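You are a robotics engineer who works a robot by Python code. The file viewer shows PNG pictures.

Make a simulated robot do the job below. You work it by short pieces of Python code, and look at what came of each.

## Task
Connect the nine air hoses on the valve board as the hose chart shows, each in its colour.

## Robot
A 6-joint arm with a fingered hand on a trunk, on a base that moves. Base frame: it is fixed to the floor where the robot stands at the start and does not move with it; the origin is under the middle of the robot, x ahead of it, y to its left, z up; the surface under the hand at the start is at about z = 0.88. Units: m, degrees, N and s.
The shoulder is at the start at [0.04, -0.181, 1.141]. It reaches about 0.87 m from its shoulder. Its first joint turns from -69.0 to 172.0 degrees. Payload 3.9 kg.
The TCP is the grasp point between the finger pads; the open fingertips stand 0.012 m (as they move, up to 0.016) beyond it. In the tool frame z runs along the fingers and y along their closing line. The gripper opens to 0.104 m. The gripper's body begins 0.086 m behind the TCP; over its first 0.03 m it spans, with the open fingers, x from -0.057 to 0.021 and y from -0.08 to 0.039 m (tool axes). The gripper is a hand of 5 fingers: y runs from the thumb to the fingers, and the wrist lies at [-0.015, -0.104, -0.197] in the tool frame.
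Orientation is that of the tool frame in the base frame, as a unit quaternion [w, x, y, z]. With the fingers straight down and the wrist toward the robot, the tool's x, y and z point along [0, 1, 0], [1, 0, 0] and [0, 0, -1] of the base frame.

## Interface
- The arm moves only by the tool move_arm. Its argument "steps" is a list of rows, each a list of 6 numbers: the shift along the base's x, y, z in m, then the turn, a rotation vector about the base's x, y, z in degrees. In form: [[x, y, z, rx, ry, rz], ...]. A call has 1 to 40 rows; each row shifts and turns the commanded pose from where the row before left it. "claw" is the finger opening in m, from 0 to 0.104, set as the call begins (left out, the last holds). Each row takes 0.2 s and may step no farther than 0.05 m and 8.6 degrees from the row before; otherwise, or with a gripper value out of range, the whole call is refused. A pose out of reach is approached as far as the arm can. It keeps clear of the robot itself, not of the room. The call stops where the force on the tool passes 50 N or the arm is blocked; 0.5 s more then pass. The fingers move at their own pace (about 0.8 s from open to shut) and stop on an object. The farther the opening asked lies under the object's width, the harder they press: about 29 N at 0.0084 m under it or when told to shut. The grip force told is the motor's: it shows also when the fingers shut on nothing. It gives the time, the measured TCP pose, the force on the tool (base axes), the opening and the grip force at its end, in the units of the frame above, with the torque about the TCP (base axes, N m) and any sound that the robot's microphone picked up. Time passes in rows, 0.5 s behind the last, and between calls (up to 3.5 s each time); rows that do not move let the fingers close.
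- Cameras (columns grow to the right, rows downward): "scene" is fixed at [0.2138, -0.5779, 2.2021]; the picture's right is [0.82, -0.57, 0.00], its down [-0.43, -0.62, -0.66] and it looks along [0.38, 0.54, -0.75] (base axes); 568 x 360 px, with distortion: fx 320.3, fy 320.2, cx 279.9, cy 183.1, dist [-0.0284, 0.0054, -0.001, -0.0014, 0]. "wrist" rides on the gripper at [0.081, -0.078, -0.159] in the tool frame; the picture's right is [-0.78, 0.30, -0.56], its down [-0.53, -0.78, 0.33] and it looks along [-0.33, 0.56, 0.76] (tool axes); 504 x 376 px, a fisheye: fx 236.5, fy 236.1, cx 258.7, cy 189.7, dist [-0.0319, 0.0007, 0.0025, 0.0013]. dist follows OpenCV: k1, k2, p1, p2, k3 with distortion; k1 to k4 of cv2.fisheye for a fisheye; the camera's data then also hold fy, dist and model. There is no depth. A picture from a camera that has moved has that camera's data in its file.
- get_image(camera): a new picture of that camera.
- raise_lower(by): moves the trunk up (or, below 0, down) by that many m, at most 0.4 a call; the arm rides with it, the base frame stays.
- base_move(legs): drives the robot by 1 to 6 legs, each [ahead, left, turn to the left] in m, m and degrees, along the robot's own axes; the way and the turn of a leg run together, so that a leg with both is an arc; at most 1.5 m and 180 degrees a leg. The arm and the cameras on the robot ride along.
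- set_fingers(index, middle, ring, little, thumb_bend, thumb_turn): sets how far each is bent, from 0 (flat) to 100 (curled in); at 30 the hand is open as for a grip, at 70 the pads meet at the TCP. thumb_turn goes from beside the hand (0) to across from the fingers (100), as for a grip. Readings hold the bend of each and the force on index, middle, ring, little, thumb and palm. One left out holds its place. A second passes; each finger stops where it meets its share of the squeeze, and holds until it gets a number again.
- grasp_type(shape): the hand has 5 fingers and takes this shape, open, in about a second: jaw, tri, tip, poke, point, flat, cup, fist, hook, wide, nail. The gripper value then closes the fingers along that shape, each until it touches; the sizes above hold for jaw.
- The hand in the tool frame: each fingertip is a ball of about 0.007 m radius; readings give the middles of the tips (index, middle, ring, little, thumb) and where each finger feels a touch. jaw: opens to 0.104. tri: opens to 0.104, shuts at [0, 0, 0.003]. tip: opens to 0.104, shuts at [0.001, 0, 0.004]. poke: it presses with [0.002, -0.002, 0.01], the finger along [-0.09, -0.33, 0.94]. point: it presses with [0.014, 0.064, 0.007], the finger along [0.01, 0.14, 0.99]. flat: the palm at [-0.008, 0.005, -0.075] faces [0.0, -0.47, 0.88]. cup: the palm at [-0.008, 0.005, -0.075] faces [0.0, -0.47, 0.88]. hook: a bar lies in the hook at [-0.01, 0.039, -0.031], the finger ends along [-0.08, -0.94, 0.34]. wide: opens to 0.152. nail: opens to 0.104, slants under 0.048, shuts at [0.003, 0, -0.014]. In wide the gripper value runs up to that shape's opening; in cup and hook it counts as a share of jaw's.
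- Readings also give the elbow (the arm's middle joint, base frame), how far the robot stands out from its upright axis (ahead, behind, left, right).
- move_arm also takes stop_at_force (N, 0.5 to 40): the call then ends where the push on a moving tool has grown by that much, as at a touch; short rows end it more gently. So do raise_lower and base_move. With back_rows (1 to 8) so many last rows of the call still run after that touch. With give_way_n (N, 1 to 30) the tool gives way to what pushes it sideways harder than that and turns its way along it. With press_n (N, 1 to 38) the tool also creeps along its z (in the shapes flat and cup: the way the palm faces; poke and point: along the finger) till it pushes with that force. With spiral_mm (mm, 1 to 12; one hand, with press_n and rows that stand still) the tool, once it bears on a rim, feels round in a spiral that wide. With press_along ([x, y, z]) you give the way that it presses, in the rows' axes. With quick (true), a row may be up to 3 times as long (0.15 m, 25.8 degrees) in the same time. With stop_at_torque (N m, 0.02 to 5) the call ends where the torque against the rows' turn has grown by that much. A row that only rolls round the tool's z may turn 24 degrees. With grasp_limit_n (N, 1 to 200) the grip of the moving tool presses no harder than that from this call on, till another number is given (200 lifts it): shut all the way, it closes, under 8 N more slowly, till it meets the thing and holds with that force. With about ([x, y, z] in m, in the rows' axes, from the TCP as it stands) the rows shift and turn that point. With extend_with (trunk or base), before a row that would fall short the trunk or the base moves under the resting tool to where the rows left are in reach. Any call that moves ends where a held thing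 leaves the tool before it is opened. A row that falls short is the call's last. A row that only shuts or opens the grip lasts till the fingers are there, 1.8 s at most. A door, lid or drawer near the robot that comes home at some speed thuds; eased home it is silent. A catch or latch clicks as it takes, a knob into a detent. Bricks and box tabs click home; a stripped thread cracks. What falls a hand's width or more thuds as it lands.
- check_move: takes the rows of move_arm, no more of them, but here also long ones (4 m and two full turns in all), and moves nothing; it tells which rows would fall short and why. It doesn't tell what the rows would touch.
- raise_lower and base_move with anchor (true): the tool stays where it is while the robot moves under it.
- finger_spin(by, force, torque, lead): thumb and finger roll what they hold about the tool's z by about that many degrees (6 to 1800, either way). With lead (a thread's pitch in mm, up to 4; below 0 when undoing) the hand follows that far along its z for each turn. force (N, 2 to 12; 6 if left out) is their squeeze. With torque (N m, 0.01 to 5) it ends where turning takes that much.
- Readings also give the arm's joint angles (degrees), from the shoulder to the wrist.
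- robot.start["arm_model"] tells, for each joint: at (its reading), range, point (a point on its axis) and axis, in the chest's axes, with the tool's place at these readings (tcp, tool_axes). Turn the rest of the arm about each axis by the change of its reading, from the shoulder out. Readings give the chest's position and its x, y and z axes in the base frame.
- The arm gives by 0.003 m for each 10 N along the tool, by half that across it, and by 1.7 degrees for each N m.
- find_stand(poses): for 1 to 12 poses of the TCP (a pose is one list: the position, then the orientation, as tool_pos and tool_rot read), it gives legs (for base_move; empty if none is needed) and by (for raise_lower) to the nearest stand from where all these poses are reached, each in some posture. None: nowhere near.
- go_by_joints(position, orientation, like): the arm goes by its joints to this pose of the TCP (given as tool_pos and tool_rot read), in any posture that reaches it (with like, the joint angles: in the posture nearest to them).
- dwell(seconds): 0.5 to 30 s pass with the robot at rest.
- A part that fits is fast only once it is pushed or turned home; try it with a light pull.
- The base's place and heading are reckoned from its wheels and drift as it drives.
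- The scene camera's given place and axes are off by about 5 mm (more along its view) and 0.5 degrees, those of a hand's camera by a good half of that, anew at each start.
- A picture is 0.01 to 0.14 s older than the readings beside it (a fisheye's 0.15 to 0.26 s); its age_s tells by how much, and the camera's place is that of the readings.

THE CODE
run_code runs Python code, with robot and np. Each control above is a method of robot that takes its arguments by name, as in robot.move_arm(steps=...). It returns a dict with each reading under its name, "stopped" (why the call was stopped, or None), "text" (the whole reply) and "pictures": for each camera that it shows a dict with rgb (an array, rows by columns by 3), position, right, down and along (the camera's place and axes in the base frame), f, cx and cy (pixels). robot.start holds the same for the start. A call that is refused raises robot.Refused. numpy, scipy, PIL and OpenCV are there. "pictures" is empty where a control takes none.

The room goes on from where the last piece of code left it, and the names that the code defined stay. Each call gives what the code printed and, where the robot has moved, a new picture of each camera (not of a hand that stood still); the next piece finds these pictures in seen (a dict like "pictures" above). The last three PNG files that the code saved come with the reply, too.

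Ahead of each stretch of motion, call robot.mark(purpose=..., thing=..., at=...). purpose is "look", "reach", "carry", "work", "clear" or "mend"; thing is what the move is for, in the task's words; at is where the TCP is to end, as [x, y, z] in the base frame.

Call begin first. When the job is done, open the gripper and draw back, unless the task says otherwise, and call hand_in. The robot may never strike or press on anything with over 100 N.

Request:
begin()

```text
The code runs in /workdir/runs/start0.
time_s: 0.0
tool_pos: [0.4621, -0.3678, 1.0654]
tool_rot: [-0.001, 0.707, 0.707, -0.001]
wrist_force: [-0.2, -1.7, 0.7]
torque: [0.01, 0.01, -0.03]
finger_gap: 0.1037
grip_force: 0.1
shape: jaw
bend: [30.0, 30.0, 30.0, 30.0, 30.0, 97.0]
finger forces: [0.0, 0.0, 0.0, 0.0, 0.0, 0.0]
fingertips: [[0.0055, 0.0581, 0.0028], [-0.0103, 0.0582, 0.004], [-0.0277, 0.0592, -0.0002], [-0.0422, 0.0569, -0.0182], [-0.0007, -0.0593, 0.002]]
joint angles: [44.7, 56.2, 0.0, 126.7, 62.3, -110.5, 31.9]
elbow: [0.1744, -0.4544, 1.0161]
trunk travel left (down, up): [-0.25, 0.207]
robot x, y, heading: [0.0003, 0.0048, 0.4]
stands out: [0.536, 0.284, 0.284, 0.54]
chest position: [0.0012, -0.0048, 1.1445]
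chest axes: [[0.9934, 0.0004, -0.1146], [0.0, 1.0, 0.0035], [0.1146, -0.0035, 0.9934]]
at 0 s; pictures: scene, wrist
```

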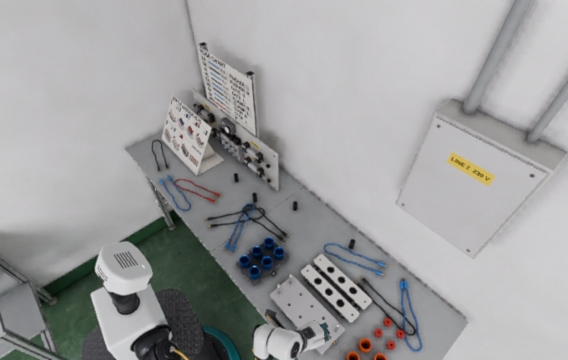

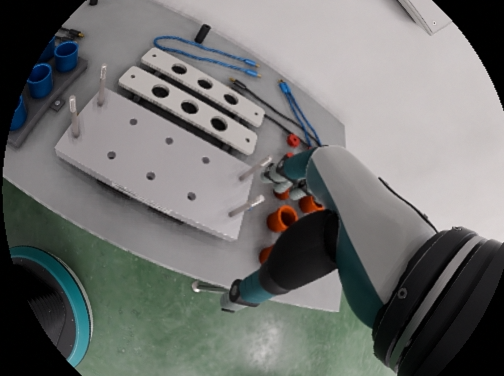

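```python
import cv2, json
from PIL import Image
s=robot.start
for k,v in s.items():
    if k not in('pictures','text'): print(k,v)
for c,p in s['pictures'].items():
    print(c,{k:v for k,v in p.items() if k!='rgb'})
def up(img,box=None,k=3,name='a.png'):
    im=img
    if box: im=img[box[1]:box[3],box[0]:box[2]]
    im=cv2.resize(im,None,fx=k,fy=k,interpolation=cv2.INTER_CUBIC)
    Image.fromarray(im).save(name)
sc=s['pictures']['scene']['rgb']
up(sc,(110,30,330,260),5,'a.png')
up(sc,(200,180,480,360),5,'b.png')
up(s['pictures']['wrist']['rgb'],None,2.5,'c.png')
```

```text
stopped None
time_s 0.0
tool_pos [0.4621, -0.3678, 1.0654]
tool_rot [-0.001, 0.707, 0.707, -0.001]
wrist_force [-0.2, -1.7, 0.7]
torque [0.01, 0.01, -0.03]
finger_gap 0.1037
grip_force 0.1
shape jaw
bend [30.0, 30.0, 30.0, 30.0, 30.0, 97.0]
finger forces [0.0, 0.0, 0.0, 0.0, 0.0, 0.0]
fingertips [[0.0055, 0.0581, 0.0028], [-0.0103, 0.0582, 0.004], [-0.0277, 0.0592, -0.0002], [-0.0422, 0.0569, -0.0182], [-0.0007, -0.0593, 0.002]]
joint angles [44.7, 56.2, 0.0, 126.7, 62.3, -110.5, 31.9]
elbow [0.1744, -0.4544, 1.0161]
trunk travel left (down, up) [-0.25, 0.207]
robot x, y, heading [0.0003, 0.0048, 0.4]
stands out [0.536, 0.284, 0.284, 0.54]
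chest position [0.0012, -0.0048, 1.1445]
chest axes [[0.9934, 0.0004, -0.1146], [0.0, 1.0, 0.0035], [0.1146, -0.0035, 0.9934]]
arm_model {'at': [44.66, 56.22, 0.0, 126.71, 62.33, -110.47, 31.88], 'range': [[-66.0, 170.0], [-23.0, 147.0], [0.0, 0.0], [2.0, 144.0], [-164.0, 164.0], [-115.0, 115.0], [-172.0, 172.0]], 'point': [[0.0383, -0.1076, 0.0013], [0.0383, -0.1773, 0.0016], [0.0771, -0.2599, -0.0373], [0.1889, -0.4528, -0.1071], [0.2435, -0.4242, -0.0265], [0.3362, -0.3736, 0.1609], [0.3741, -0.3739, 0.121]], 'axis': [[-0.0004, -1.0, 0.0035], [-0.7103, -0.0022, -0.7039], [0.0, 0.0, 0.0], [-0.5853, -0.5536, 0.5924], [0.3357, 0.4996, 0.7986], [0.3818, -0.8472, 0.3695], [0.6893, -0.0052, -0.7244]], 'slides': [False, False, False, False, False, False, False], 'tcp': [0.4626, -0.3599, -0.0232], 'tool_axes': [[0.0009, 1.0, -0.0064], [0.9934, -0.0001, 0.1146], [0.1146, -0.0065, -0.9934]]}
scene {'position': array([ 0.2138, -0.5779,  2.2021]), 'right': array([ 0.8196, -0.573 ,  0.    ]), 'down': array([-0.4303, -0.6155, -0.6603]), 'along': array([ 0.3783,  0.5412, -0.751 ]), 'f': 320.3, 'cx': 279.9, 'cy': 183.1, 'fy': 320.2, 'dist': array([-0.0284,  0.0054, -0.001 , -0.0014,  0.    ]), 'model': 'radial', 'age_s': 0.097}
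wrist {'position': array([ 0.3823, -0.2863,  1.225 ]), 'right': array([ 0.2973, -0.7761,  0.5562]), 'down': array([-0.7773, -0.535 , -0.331 ]), 'along': array([ 0.5544, -0.3339, -0.7623]), 'f': 236.5, 'cx': 258.7, 'cy': 189.7, 'fy': 236.1, 'dist': array([-0.0319,  0.0007,  0.0025,  0.0013]), 'model': 'fisheye', 'age_s': 0.24}
at 0 s; pictures: a.png, b.png, c.png
```

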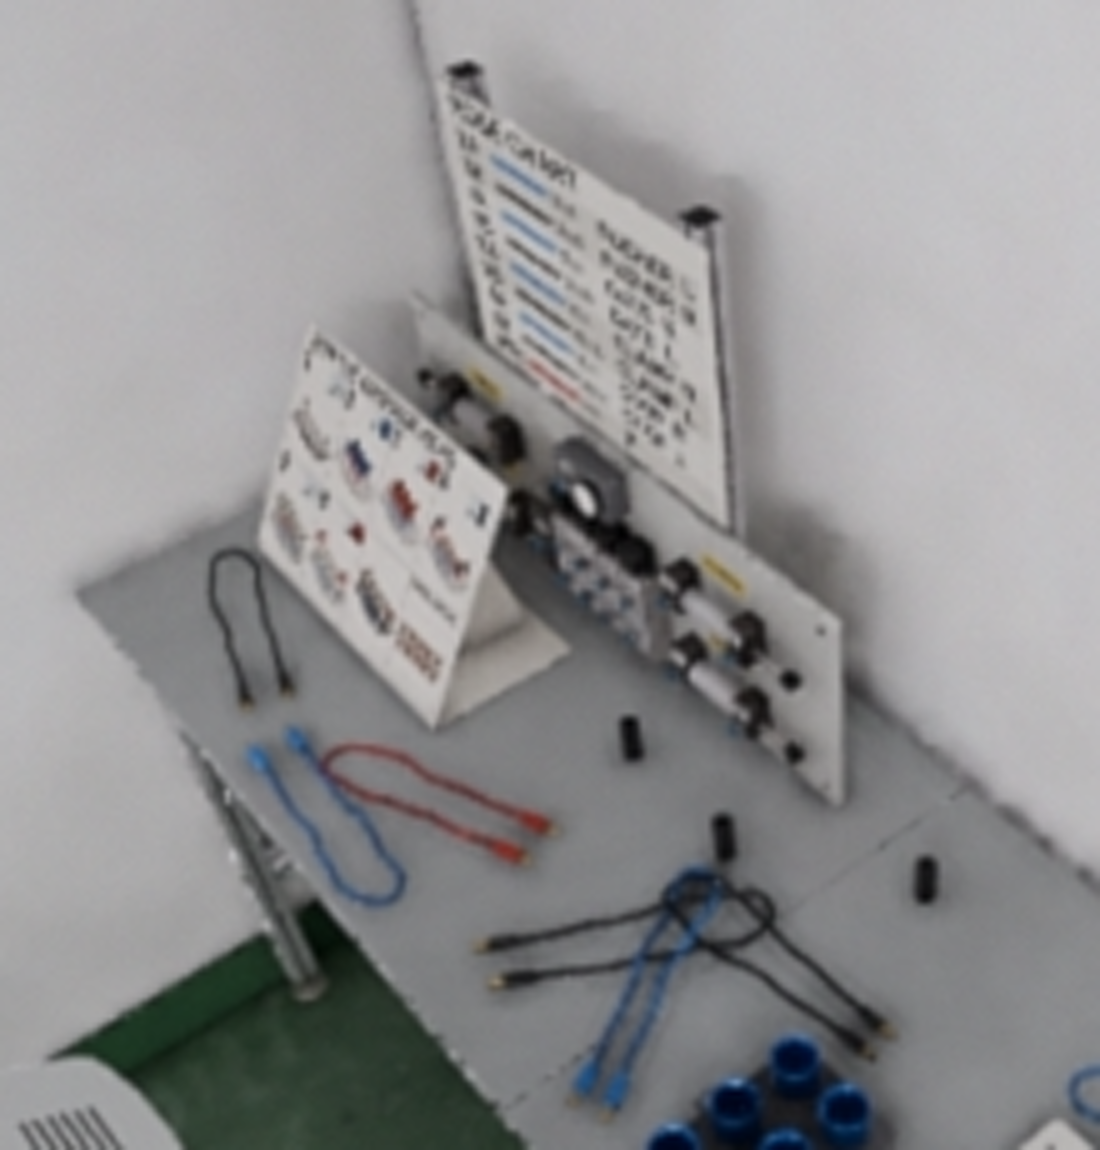

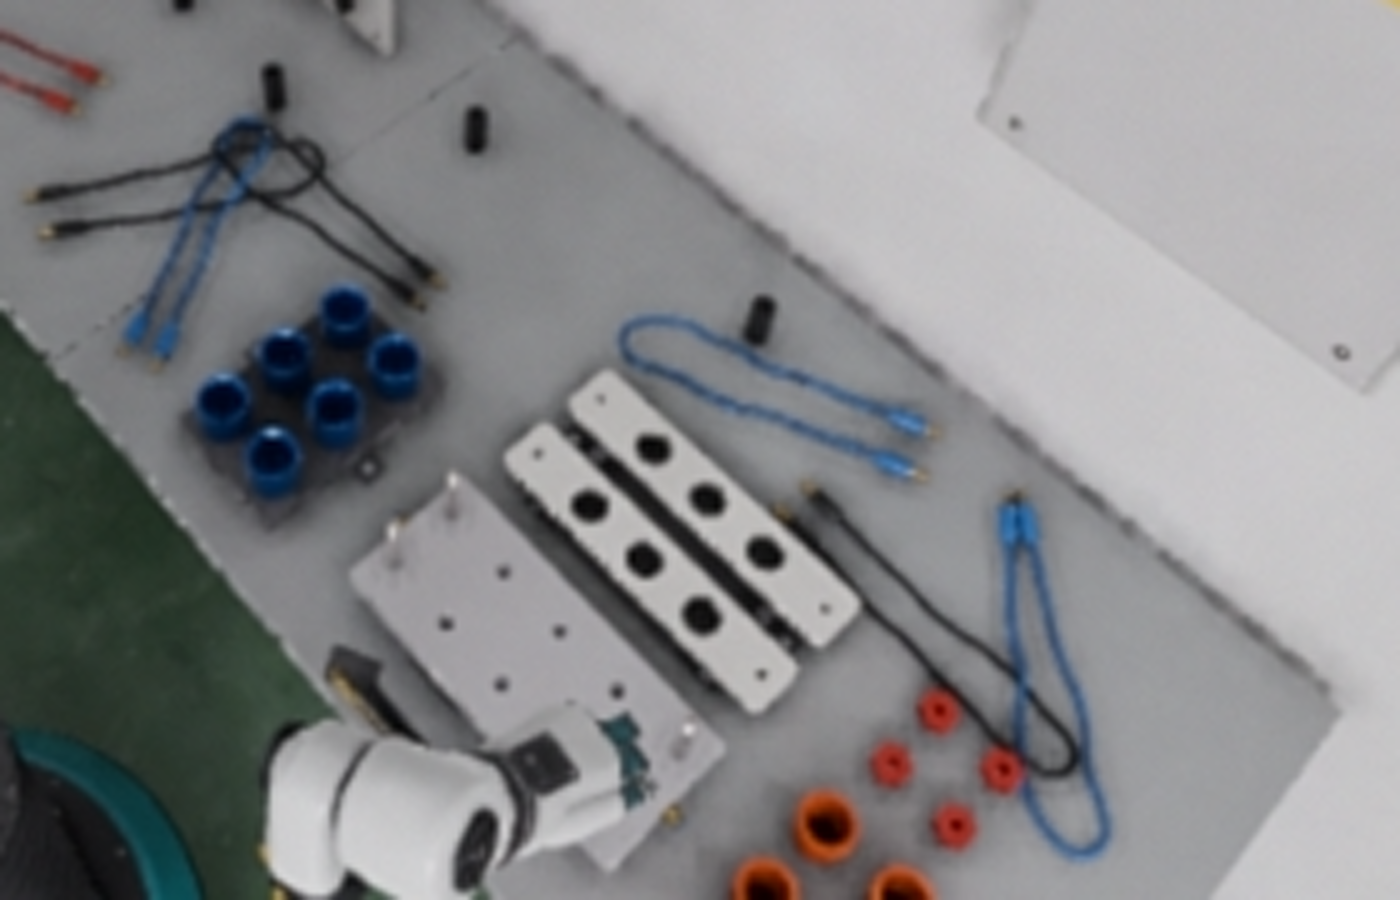

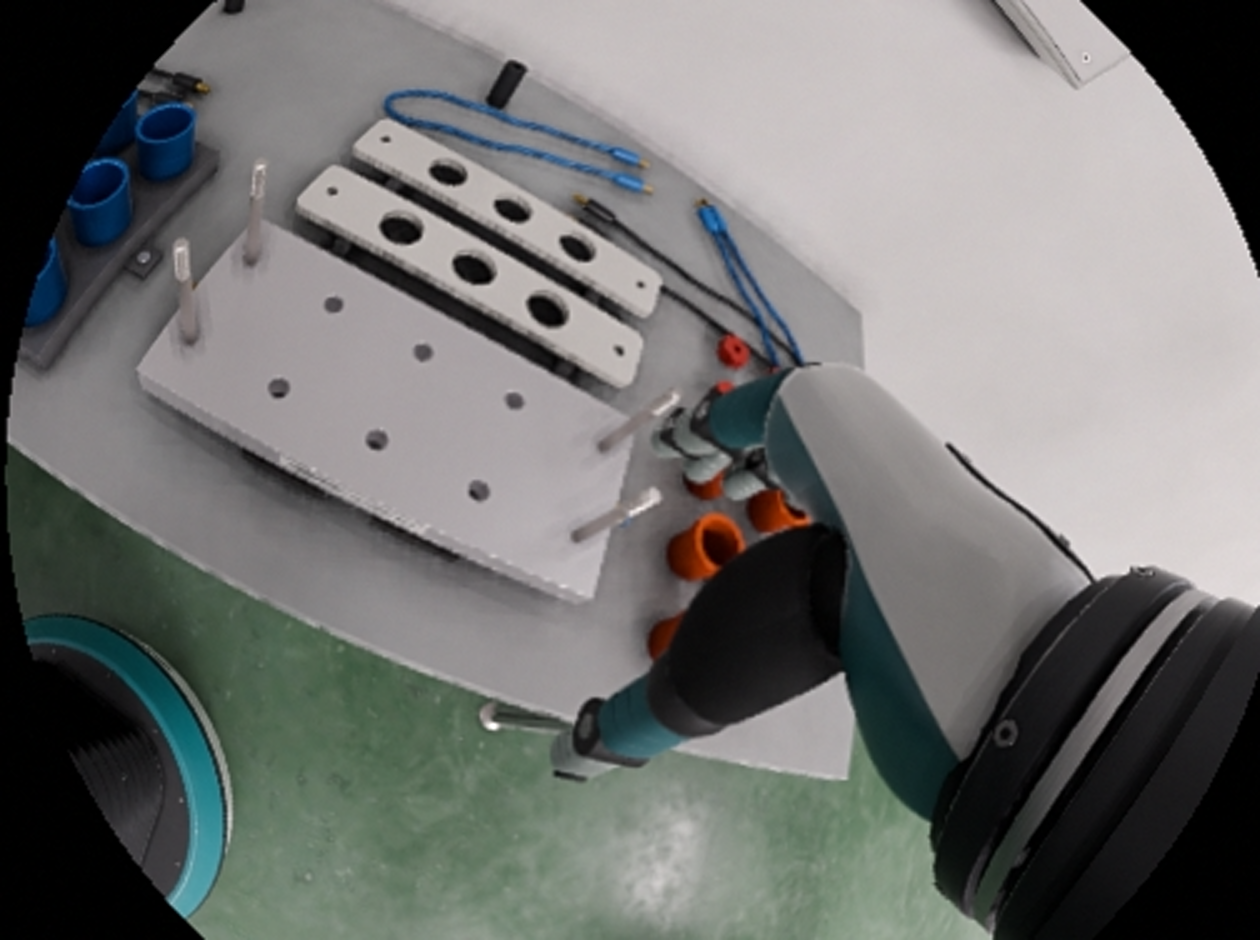

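```python
from scipy.spatial.transform import Rotation as Rot
def Kof(p): return np.array([[p['f'],0,p['cx']],[0,p['fy'],p['cy']],[0,0,1.]])
def Rof(p): return np.array([p['right'],p['down'],p['along']],float)
def ray(p,uv):
    uv=np.array(uv,float).reshape(-1,1,2)
    if p['model']=='fisheye':
        x=(uv[:,0,0]-p['cx'])/p['f']; y=(uv[:,0,1]-p['cy'])/p['fy']
        td=np.hypot(x,y); th=td.copy(); k=p['dist']
        for _ in range(20):
            th=td/(1+k[0]*th**2+k[1]*th**4+k[2]*th**6+k[3]*th**8)
        sc_=np.sin(th)/np.maximum(td,1e-9)
        d=np.stack([x*sc_,y*sc_,np.cos(th)],1)
    else:
        n=cv2.undistortPoints(uv,Kof(p),np.array(p['dist'],float)).reshape(-1,2)
        d=np.c_[n,np.ones(len(n))]; d/=np.linalg.norm(d,axis=1,keepdims=True)
    return d@Rof(p)
def proj(p,X):
    X=np.array(X,float).reshape(-1,3); c=(X-p['position'])@Rof(p).T
    if p['model']=='fisheye':
        r=np.hypot(c[:,0],c[:,1]); th=np.arctan2(r,c[:,2]); k=p['dist']
        td=th*(1+k[0]*th**2+k[1]*th**4+k[2]*th**6+k[3]*th**8)
        s_=td/np.maximum(r,1e-9)
        return np.stack([p['cx']+p['f']*c[:,0]*s_,p['cy']+p['fy']*c[:,1]*s_],1)
    x=c[:,0]/c[:,2];y=c[:,1]/c[:,2];k1,k2,p1,p2,k3=p['dist'];r2=x*x+y*y
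    f=1+k1*r2+k2*r2**2+k3*r2**3
    return np.stack([p['cx']+p['f']*(x*f+2*p1*x*y+p2*(r2+2*x*x)),p['cy']+p['fy']*(y*f+p1*(r2+2*y*y)+2*p2*x*y)],1)
def onplane(p,uv,val,ax=2):
    d=ray(p,uv); t=(val-p['position'][ax])/d[:,ax]; return p['position']+d*t[:,None]
def tri(obs):
    A=np.zeros((3,3));b=np.zeros(3)
    for p,uv in obs:
        d=ray(p,uv)[0];M=np.eye(3)-np.outer(d,d);A+=M;b+=M@p['position']
    X=np.linalg.solve(A,b)
    return X,[np.round(proj(p,X)[0]-np.array(uv),2) for p,uv in obs]
def ortho(p,O,U,V,w,h,res,img=None):
    # O: top-left point, U right, V down
    us,vs=np.meshgrid(np.arange(int(w/res))*res,np.arange(int(h/res))*res)
    X=np.array(O)+us[...,None]*np.array(U)+vs[...,None]*np.array(V)
    uv=proj(p,X.reshape(-1,3)).reshape(us.shape+(2,)).astype(np.float32)
    return cv2.remap(p['rgb'] if img is None else img,uv[...,0],uv[...,1],cv2.INTER_CUBIC)
def avg(cam,n=8):
    ps=[robot.get_image(camera=cam) for _ in range(n)]
    ps=[q['pictures'][cam] for q in ps]
    p=dict(ps[-1]); p['rgb']=np.clip(np.mean([q['rgb'].astype(float) for q in ps],0)+.5,0,255).astype(np.uint8)
    return p
r=robot.get_image(camera='scene'); print(r.keys(), r['text'])
S0=avg('scene',12); W0=avg('wrist',6)
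print(robot.get_image(camera='scene')['text'])
# triangulate a few common points
for nm,a,b in [('blue plug tip1',(200+935/5-.4,180+432/5-.4),(647/2.5-.3,163/2.5-.3)),('blue tip2',(200+920/5-.4,180+474/5-.4),(651/2.5-.3,189/2.5-.3)),('black tip',(200+808/5-.4,180+487/5-.4),(577/2.5-.3,199/2.5-.3)),('corner',(200+1340/5-.4,180+708/5-.4),(862/2.5-.3,314/2.5-.3)),('hole',(200+503/5-.4,180+572/5-.4),(333/2.5-.3,304/2.5-.3)),('blk',(200+440/5-.4,180+283/5-.4),(206/2.5-.3,88/2.5-.3))]:
    print(nm,tri([(S0,a),(W0,b)]))
```

```text
dict_keys(['stopped', 'text', 'taken', 'pictures']) taken
taken
blue plug tip1 (array([ 0.98913787, -0.30245039,  0.88279848]), [array([-0.71, -1.26]), array([1.12, 1.72])])
blue tip2 (array([ 0.94840629, -0.32345939,  0.88220171]), [array([-0.58, -1.18]), array([0.99, 1.66])])
black tip (array([ 0.86413192, -0.27090366,  0.87127784]), [array([-0.77, -1.46]), array([1.51, 2.21])])
corner (array([ 1.08145818, -0.66460242,  0.87615761]), [array([-0.26, -1.27]), array([0.35, 1.29])])
hole (array([ 0.58514255, -0.1877875 ,  0.90521706]), [array([-0.91, -1.15]), array([2.63, 2.16])])
blk (array([0.70600447, 0.07743242, 0.88850629]), [array([-1.87, -0.3 ]), array([ 3.64, -0.11])])
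at 0 s; pictures: none, as the robot has not moved
```

```python
from PIL import ImageDraw
def topview(p,x0,x1,y0,y1,z,res,name,grid=0.1):
    im=ortho(p,[x1,y1,z],[0,-1,0],[-1,0,0],y1-y0,x1-x0,res)
    I=Image.fromarray(im);d=ImageDraw.Draw(I)
    for y in np.arange(np.ceil(y0/grid)*grid,y1,grid):
        u=(y1-y)/res; d.line([(u,0),(u,10)],fill=(255,255,0)); d.text((u+2,10),'%.2f'%y,fill=(255,0,0))
        for x in np.arange(np.ceil(x0/grid)*grid,x1,grid):
            v=(x1-x)/res; d.line([(u-3,v),(u+3,v)],fill=(255,255,0)); d.line([(u,v-3),(u,v+3)],fill=(255,255,0))
    for x in np.arange(np.ceil(x0/grid)*grid,x1,grid):
        v=(x1-x)/res; d.text((2,v),'%.2f'%x,fill=(255,0,0))
    I.save(name)
topview(S0,0.2,1.3,-0.8,1.4,0.875,0.0014,'a.png')
up(S0['rgb'],(150,30,290,200),8,'b.png')
for nm,uv in [('board br',(110+843/5-.4,30+806/5-.4)),('card fr',(110+437/5-.4,30+728/5-.4)),('card fl',(110+260/5-.4,30+545/5-.4)),('card br',(110+570/5-.4,30+652/5-.4)),('tbl fl',(110+78/5-.4,30+592/5-.4)),('tbl back',(110+970/5,30+790/5)),('tbl front',(110+500/5,30+1110/5))]:
    print(nm,onplane(S0,uv,0.875))
```

```text
board br [[0.84302022 0.33830347 0.875     ]]
card fr [[0.53279731 0.69508858 0.875     ]]
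card fl [[0.48517881 1.1116118  0.875     ]]
card br [[0.71428989 0.71704114 0.875     ]]
tbl fl [[0.26857203 1.15692592 0.875     ]]
tbl back [[0.96950781 0.27410392 0.875     ]]
tbl front [[0.37160637 0.21473126 0.875     ]]
at 0 s; pictures: a.png, b.png
```

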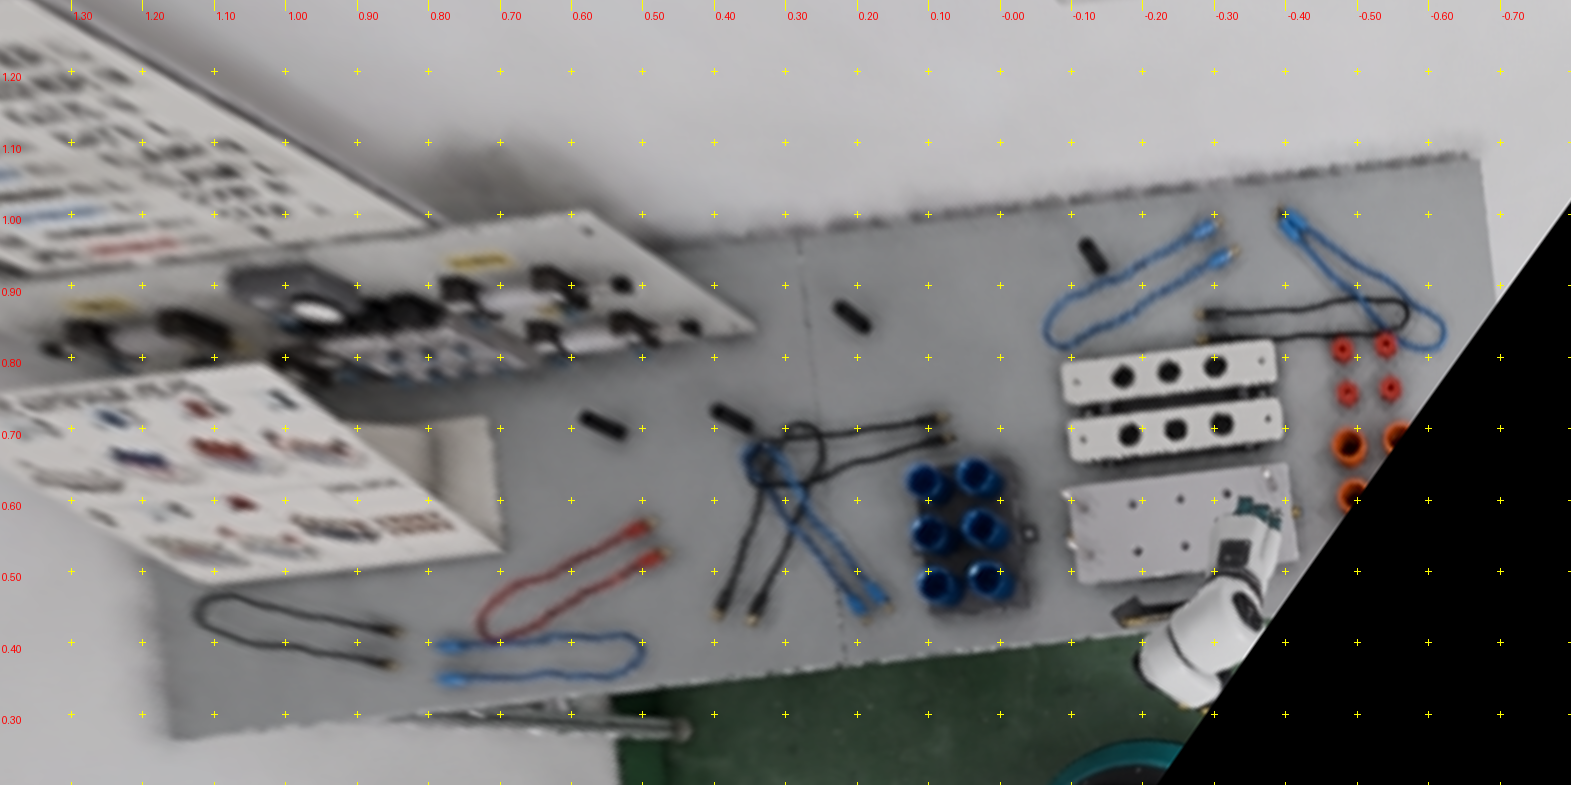

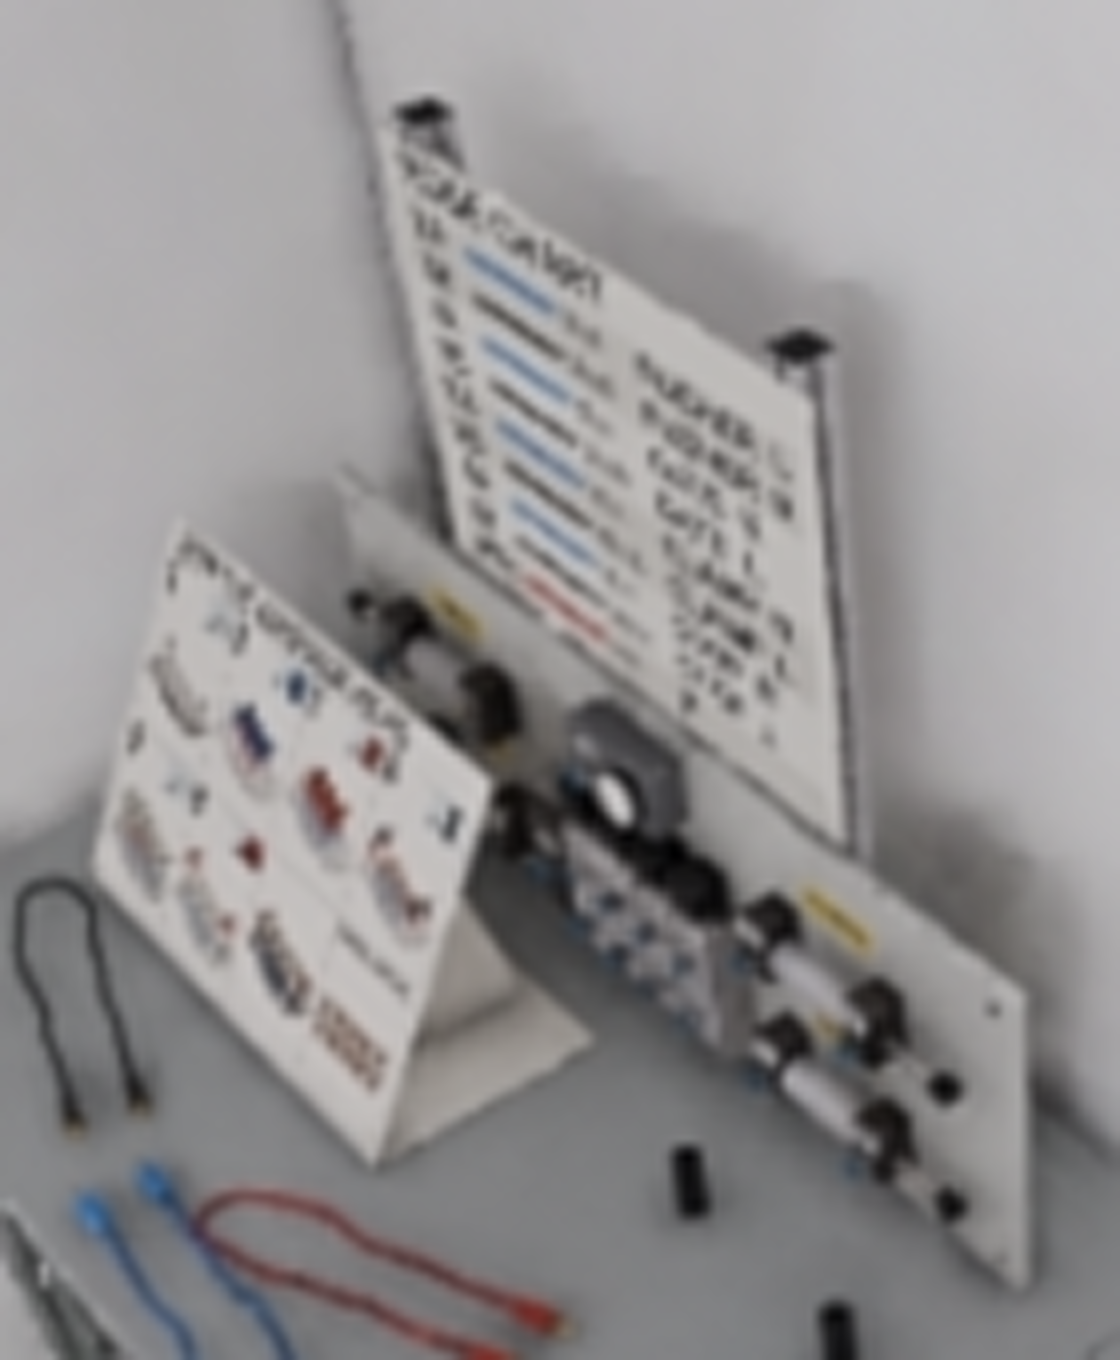

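```python
a=np.radians(6.3); en=np.array([np.cos(a),np.sin(a),0]); et=np.array([-np.sin(a),np.cos(a),0]); ez=np.array([0,0,1.])
B0=np.array([0.843,0.338,0.875])
def tb(X): X=np.array(X); return np.stack([X@en,X@et,X[...,2]],-1)
def fromtb(X): X=np.array(X,float); return X[...,0:1]*en+X[...,1:2]*et+X[...,2:3]*ez
print(tb(B0))
im=ortho(S0,B0+et*0.95+ez*0.75,-et,-ez,1.0,0.8,0.0007)
Image.fromarray(im).save('a.png')
def onn(p,uv,n,val):
    d=ray(p,uv); t=(val-p['position']@n)/(d@n); return p['position']+d*t[:,None]
for nm,uv in [('board tr',(150+1027/8-.44,30+992/8-.44)),('board tl',(150+338/8-.44,30+465/8-.44))]:
    print(nm,tb(onn(S0,uv,en,B0@en)))
cf=np.array([0.5328,0.695,0.875]);print(tb(cf),tb([0.485,1.1116,.875]),tb([0.714,0.717,.875]))
print('card top r',tb(onn(S0,(150+490/8-.44,30+778/8-.44),et,cf@et)))
print('front edge',tb([0.3716,0.2147,0]),tb([0.2686,1.157,0]),'back',tb([.9695,.274,0]),tb([1.081,-.6646,0]))
```

```text
[0.87499928 0.24345278 0.875     ]
board tr [[0.87499928 0.24389608 1.15078306]]
board tl [[0.87499928 1.03658134 1.1334455 ]]
[0.60584774 0.63233642 0.875     ] [0.60405172 1.05166586 0.875     ] [0.78836762 0.63431971 0.875     ]
card top r [[0.74954406 0.63233642 1.14400802]]
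front edge [0.39291585 0.17262615 0.        ] [0.39394051 1.12053819 0.        ] back [0.99371235 0.16595789 0.        ] [ 1.00154237 -0.77920924  0.        ]
at 0 s; pictures: a.png
```

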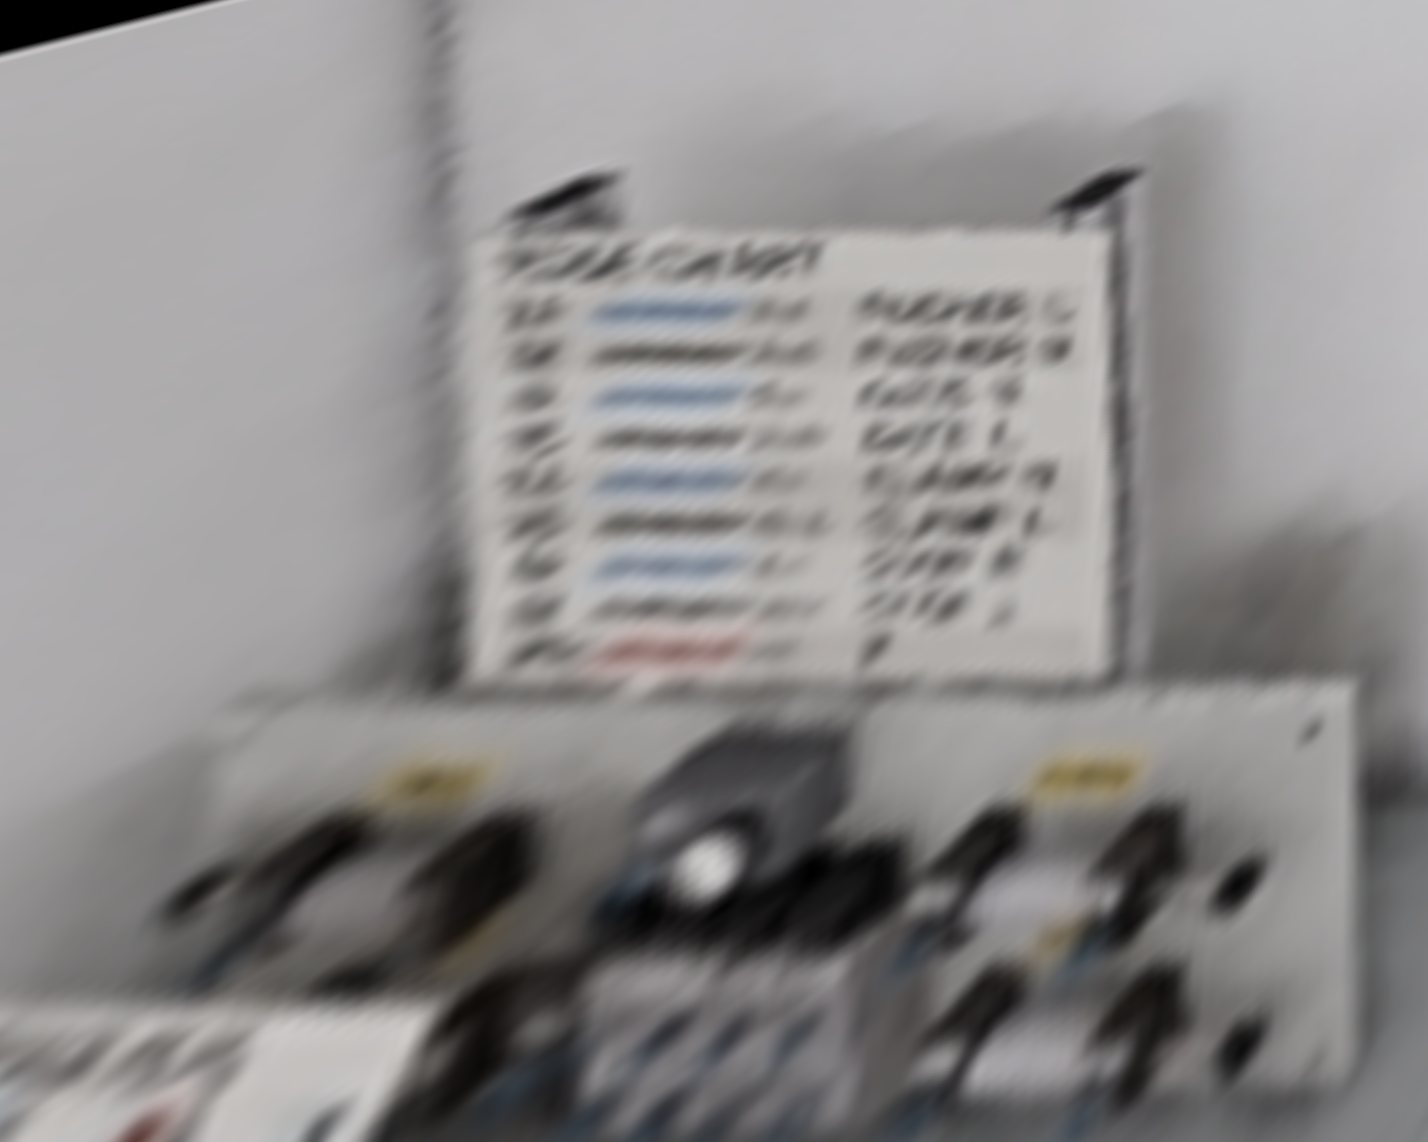

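```python
from scipy.optimize import least_squares
AM=robot.start['arm_model']
q0=np.array(AM['at']);PT=np.array(AM['point']);AX=np.array(AM['axis']);RG=np.array(AM['range'])
T0=np.array(AM['tool_axes']); TCP0=np.array(AM['tcp'])
def Rq(q): return Rot.from_quat([q[1],q[2],q[3],q[0]]).as_matrix()
def qR(R): q=Rot.from_matrix(R).as_quat(); return [float(q[3]),float(q[0]),float(q[1]),float(q[2])]
def orth(M): u,_,v=np.linalg.svd(M); return u@v
T0m=orth(T0.T)
JI=[0,1,3,4,5,6]
def fk(q,pts=False):
    R=np.eye(3);t=np.zeros(3);P=[]
    for i in range(7):
        P.append(R@PT[i]+t)
        if i==2: continue
        Ri=Rot.from_rotvec(AX[i]/np.linalg.norm(AX[i])*np.radians(q[i]-q0[i])).as_matrix()
        t=R@(PT[i]-Ri@PT[i])+t; R=R@Ri
    if pts: return R@TCP0+t,R@T0m,np.array(P)
    return R@TCP0+t,R@T0m
def chest(r): return np.array(r['chest position']),orth(np.array(r['chest axes']).T)
cp,cR=chest(robot.start)
p,R,P=fk(q0,True); print(cp+cR@p,(cR@R).round(3)); print((P@cR.T+cp).round(3))
def ik(pos,R,cp,cR,qi):
    pl=cR.T@(np.array(pos)-cp);Rl=cR.T@R
    def f(x):
        q=np.zeros(7);q[JI]=x;p,Rr=fk(q)
        return np.r_[(p-pl),0.2*Rot.from_matrix(Rr@Rl.T).as_rotvec()]
    lo=RG[JI,0];hi=RG[JI,1]
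    s_=least_squares(f,np.clip(np.array(qi)[JI],lo+.1,hi-.1),bounds=(lo,hi),x_scale=30,max_nfev=60)
    q=np.zeros(7);q[JI]=s_.x
    return q,np.linalg.norm(s_.fun)
# room
for nm,uv,z in [('left skirting a',(50,283),0.1),('left skirting b',(170,213),0.1),('left floor a',(58,296),0),('left floor b',(165,228),0),('leg foot',(172,228),0),('cart foot',(52,302),0),('cart2',(0,262),0.8),('cart3',(45,335),0.2)]:
    print(nm,tb(onplane(S0,uv,z)).round(3))
up(S0['rgb'],(0,120,260,360),5,'a.png')
print([m for m in dir(robot) if not m.startswith('_')])
```

```text
[ 0.45809277 -0.36443155  1.06717499] [[ 0.     1.    -0.   ]
 [ 1.    -0.    -0.003]
 [-0.003  0.    -1.   ]]
[[ 0.039 -0.112  1.141]
 [ 0.039 -0.182  1.141]
 [ 0.074 -0.265  1.098]
 [ 0.177 -0.457  1.015]
 [ 0.24  -0.429  1.089]
 [ 0.354 -0.379  1.264]
 [ 0.387 -0.379  1.221]]
left skirting a [[-0.438  1.147  0.1  ]]
left skirting b [[0.486 1.135 0.1  ]]
left floor a [[-0.452  1.09   0.   ]]
left floor b [[0.397 1.109 0.   ]]
leg foot [[0.441 1.071 0.   ]]
cart foot [[-0.498  1.073  0.   ]]
cart2 [[-0.398  0.84   0.8  ]]
cart3 [[-0.533  0.739  0.2  ]]
['Refused', 'start']
at 0 s; pictures: a.png
```

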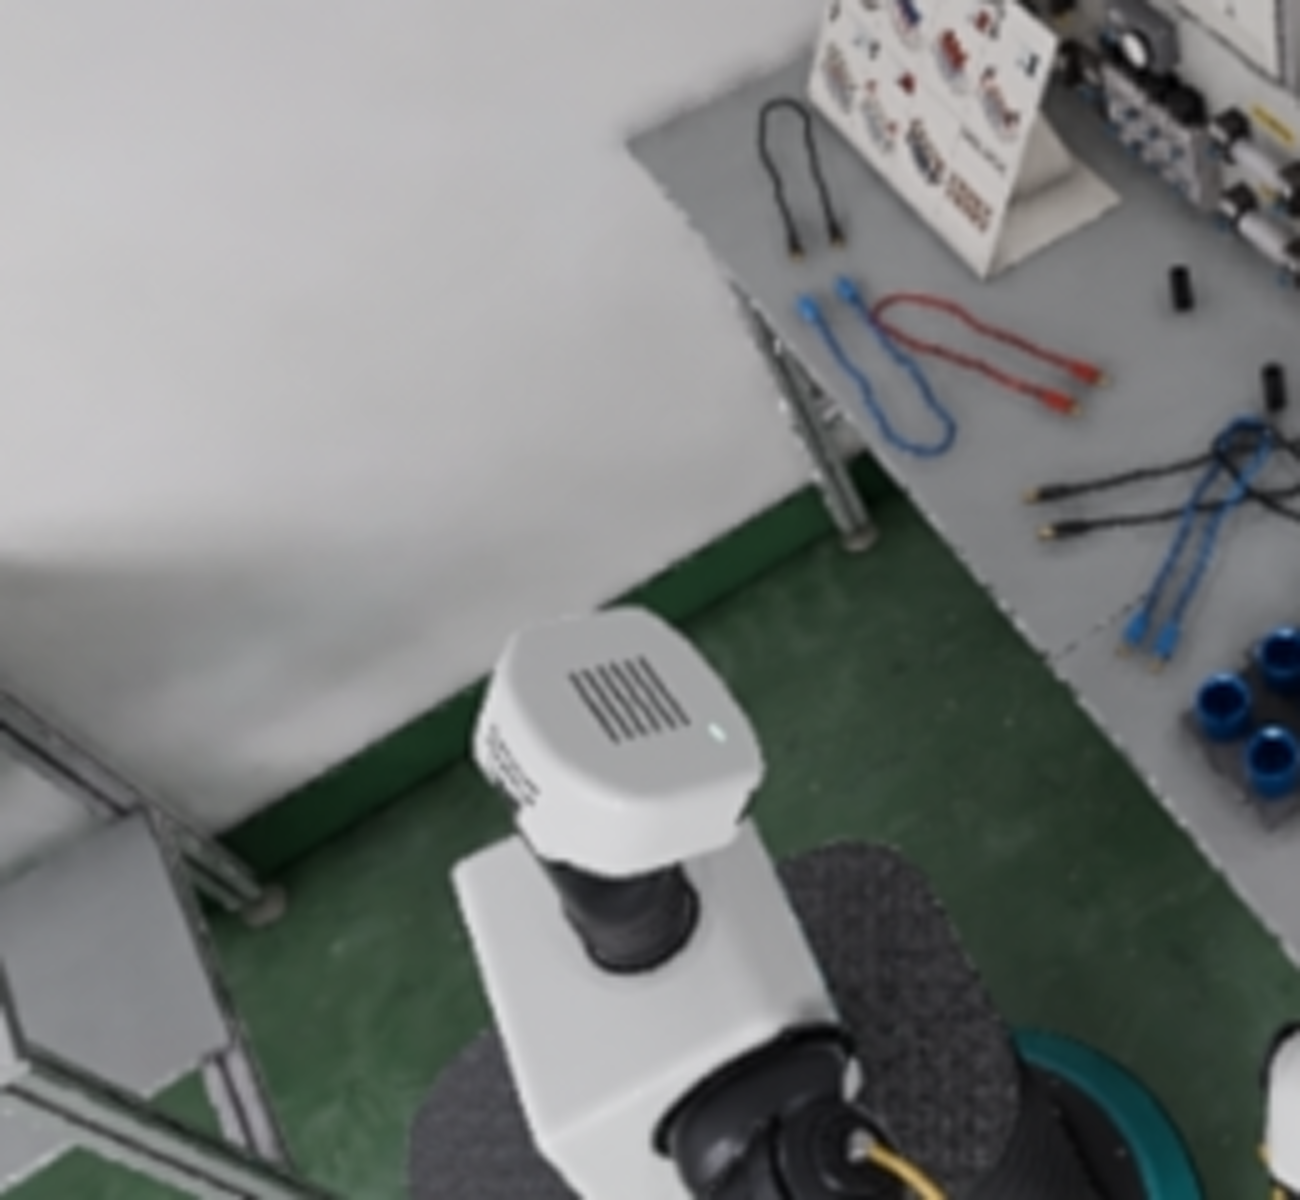

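```python
CAMP=np.array([0.081,-0.078,-0.159])
Rt0=Rq(robot.start['tool_rot']); CAMR=orth(Rof(W0)@Rt0)  # rows: right, down, along in tool axes
print(CAMR.round(3), Rt0.T@(W0['position']-np.array(robot.start['tool_pos'])))
def rv(v): return Rot.from_rotvec(np.radians(v)).as_matrix()
def rows_to(p0,R0,p1,R1,step=0.04,ang=8.0,nmin=1):
    d=np.array(p1)-np.array(p0); w=np.degrees(Rot.from_matrix(R1@R0.T).as_rotvec())
    n=int(max(nmin,np.ceil(np.linalg.norm(d)/step),np.ceil(np.linalg.norm(w)/ang)))
    return [list(map(float,np.r_[d/n,w/n]))]*n
p0=np.array(robot.start['tool_pos'])
for pitch,yaw in [(35,20),(40,30),(45,35),(50,35)]:
    R1=rv([0,0,yaw])@rv([0,-pitch,0])@Rt0
    p1=np.array([0.55,-0.10,1.17])
    q,e=ik(p1,R1,cp,cR,q0)
    print(pitch,yaw,(CAMR@R1.T).round(2).tolist(),(p1+R1@CAMP).round(2),q.round(0),round(e,4))
print(robot.check_move(steps=rows_to(p0,Rt0,p1,R1))['text'])
```

```text
[[-0.776  0.296 -0.557]
 [-0.535 -0.776  0.333]
 [-0.334  0.557  0.761]] [ 0.0815     -0.08025116 -0.15937362]
35 20 [[0.19, -0.76, 0.63], [-0.24, -0.66, -0.72], [0.95, -0.01, -0.31]] [ 0.38 -0.08  1.26] [  61.  -19.    0.  125.    1. -110.  -11.] 0.0
40 30 [[0.28, -0.74, 0.62], [-0.06, -0.65, -0.75], [0.96, 0.17, -0.23]] [ 0.37 -0.11  1.24] [  57.   -7.    0.  128.   24. -104.   -4.] 0.0
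45 35 [[0.3, -0.74, 0.6], [0.05, -0.62, -0.78], [0.95, 0.26, -0.15]] [ 0.37 -0.13  1.23] [ 53.   1.   0. 130.  35. -95.  -2.] 0.0
50 35 [[0.25, -0.77, 0.59], [0.11, -0.58, -0.81], [0.96, 0.27, -0.07]] [ 0.36 -0.13  1.21] [ 50.   2.   0. 132.  36. -88.  -2.] 0.0
every row is in reach
fingertips at the last pose, as now bent (base frame): [[0.577, -0.07, 1.214], [0.588, -0.083, 1.214], [0.595, -0.099, 1.217], [0.59, -0.121, 1.227], [0.518, -0.119, 1.125]]
at 0 s; pictures: scene, wrist
```

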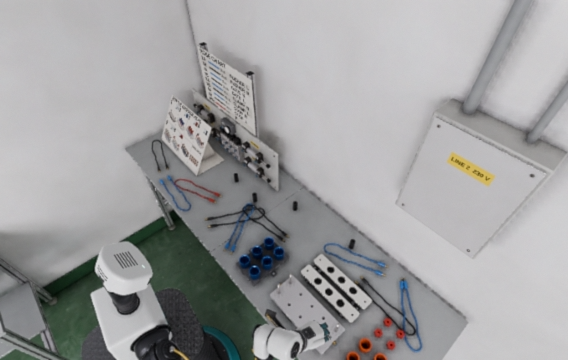

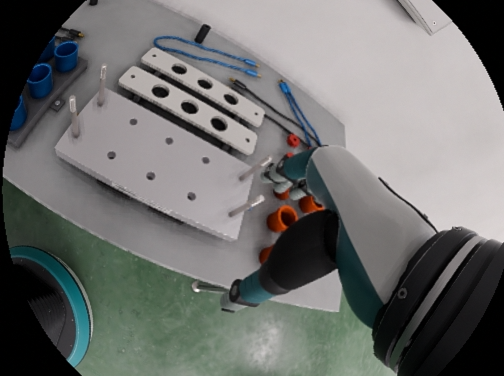

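```python
def Rgrip(yaw,th,roll):
    t=np.radians(th)
    R=np.array([[np.cos(t),0,np.sin(t)],[0,-1,0],[np.sin(t),0,-np.cos(t)]]).T
    return rv([0,0,yaw])@rv([roll,0,0])@R
for pos in [(0.62,-0.2,1.0),(0.62,0.05,1.0),(0.62,-0.45,1.0)]:
  for th in (15,30,45):
    out=[]
    for roll in (-20,0,30,60,90):
        R1=Rgrip(0,th,roll); best=None
        for qi in (q0,[45,40,0,90,120,-90,0],[45,40,0,90,-60,90,0],[45,40,0,90,0,-90,-60]):
            q,e=ik(pos,R1,cp,cR,qi)
            if best is None or e<best[1]-1e-4: best=(q,e)
        out.append((roll,best[0][JI].round(0).astype(int).tolist(),round(best[1],3)))
    print(pos,th,out)
```

```text
(0.62, -0.2, 1.0) 15 [(-20, [58, -22, 65, -75, -101, 80], np.float64(0.0)), (0, [63, -17, 71, -54, -112, 80], np.float64(0.0)), (30, [62, -8, 80, -22, -115, 91], np.float64(0.044)), (60, [62, 24, 70, -137, 115, -74], np.float64(0.005)), (90, [54, 25, 84, 77, -106, 130], np.float64(0.0))]
(0.62, -0.2, 1.0) 30 [(-20, [50, -23, 78, -76, -89, 84], np.float64(0.009)), (0, [54, -20, 84, -57, -101, 84], np.float64(0.0)), (30, [56, -10, 93, -23, -115, 98], np.float64(0.013)), (60, [55, 25, 85, -137, 109, -59], np.float64(0.0)), (90, [45, 26, 99, 71, -97, 146], np.float64(0.0))]
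(0.62, -0.2, 1.0) 45 [(-20, [41, -23, 88, -75, -73, 90], np.float64(0.019)), (0, [45, -23, 94, -60, -87, 91], np.float64(0.002)), (30, [50, -13, 101, -28, -107, 104], np.float64(0.0)), (60, [48, 4, 109, 16, -114, 135], np.float64(0.0)), (90, [39, 23, 111, 57, -93, 160], np.float64(0.0))]
(0.62, 0.05, 1.0) 15 [(-20, [100, -23, 2, -26, -103, 109], np.float64(0.161)), (0, [102, -23, 2, -14, -103, 113], np.float64(0.117)), (30, [85, -23, 39, -6, -115, 115], np.float64(0.063)), (60, [63, -9, 75, -163, 115, -62], np.float64(0.003)), (90, [52, -13, 91, 40, -108, 136], np.float64(0.0))]
(0.62, 0.05, 1.0) 30 [(-20, [99, -23, 2, -30, -96, 112], np.float64(0.177)), (0, [102, -23, 2, -17, -97, 118], np.float64(0.14)), (30, [73, -23, 61, -10, -115, 116], np.float64(0.09)), (60, [56, -9, 87, -164, 111, -54], np.float64(0.022)), (90, [46, -22, 100, 23, -104, 142], np.float64(0.0))]
(0.62, 0.05, 1.0) 45 [(-20, [98, -23, 2, -35, -88, 116], np.float64(0.199)), (0, [76, -23, 50, -28, -105, 107], np.float64(0.168)), (30, [65, -23, 74, -13, -111, 117], np.float64(0.118)), (60, [49, -9, 95, -164, 104, -47], np.float64(0.05)), (90, [42, -9, 98, -155, 91, -32], np.float64(0.0))]
(0.62, -0.45, 1.0) 15 [(-20, [58, 9, 71, -48, -94, 70], np.float64(0.0)), (0, [64, 15, 69, -27, -105, 72], np.float64(0.0)), (30, [73, 25, 60, 7, -114, 81], np.float64(0.0)), (60, [87, 32, 29, 32, -110, 81], np.float64(0.0)), (90, [85, 39, 22, 61, -110, 88], np.float64(0.028))]
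(0.62, -0.45, 1.0) 30 [(-20, [49, 11, 85, -42, -86, 77], np.float64(0.0)), (0, [54, 17, 85, -21, -99, 81], np.float64(0.0)), (30, [60, 29, 80, 16, -110, 96], np.float64(0.0)), (60, [64, 39, 68, 51, -108, 108], np.float64(0.0)), (90, [71, 43, 42, 74, -105, 106], np.float64(0.0))]
(0.62, -0.45, 1.0) 45 [(-20, [39, 15, 94, -37, -76, 87], np.float64(0.0)), (0, [44, 20, 96, -17, -90, 93], np.float64(0.0)), (30, [48, 33, 94, 19, -100, 111], np.float64(0.0)), (60, [49, 45, 87, 55, -95, 127], np.float64(0.0)), (90, [49, 51, 73, 85, -88, 131], np.float64(0.0))]
at 0 s; pictures: none, as the robot has not moved
```

```python
ST={'r':robot.start}
def keep(r):
    if 'tool_pos' in r: ST['r']=r
    return r
def pose(): r=ST['r']; return np.array(r['tool_pos']),Rq(r['tool_rot'])
def brief(r):
    ks=['stopped','time_s','tool_pos','wrist_force','torque','finger_gap','grip_force','finger forces','joint angles','robot x, y, heading']
    print({k:r.get(k) for k in ks})
    known=set(robot.start.keys())
    print({k:v for k,v in r.items() if k not in known})
R1=rv([0,0,30])@rv([0,-40,0])@Rt0; p1=np.array([0.56,-0.10,1.16])
robot.mark(purpose='look',thing='hose chart and valve board',at=[0.53,0.52,1.16])
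r=keep(robot.move_arm(steps=rows_to(p0,Rt0,p1,R1))); brief(r)
W1=avg('wrist',4)
r=keep(robot.base_move(legs=[[-0.01,0.33,5.9]])); brief(r)
W2=avg('wrist',6); S2=avg('scene',4)
up(W1['rgb'],None,2.5,'a.png');up(W2['rgb'],None,3,'b.png')
```

```text
{'stopped': None, 'time_s': 3.0, 'tool_pos': [0.5573, -0.0969, 1.1608], 'wrist_force': [0.1, -0.4, 0.1], 'torque': [-0.01, 0.0, -0.02], 'finger_gap': 0.1039, 'grip_force': 0.0, 'finger forces': [0.0, 0.1, 0.0, 0.0, 0.0, 0.0], 'joint angles': [56.5, -7.8, 0.0, 127.7, 22.7, -103.2, -5.7], 'robot x, y, heading': [0.0003, 0.0048, 0.4]}
{"joints allow a turn about the tool's z of": [20.0, -70.0]}
{'stopped': None, 'time_s': 5.7, 'tool_pos': [0.5396, 0.2821, 1.162], 'wrist_force': [0.9, -0.3, -1.0], 'torque': [-0.01, 0.02, 0.0], 'finger_gap': 0.1039, 'grip_force': 0.1, 'finger forces': [0.0, 0.0, 0.1, 0.0, 0.0, 0.0], 'joint angles': [56.6, -8.0, 0.0, 127.7, 22.5, -103.3, -5.8], 'robot x, y, heading': [-0.0213, 0.3256, 5.9]}
{}
at 6 s; pictures: scene, wrist, a.png, b.png
```

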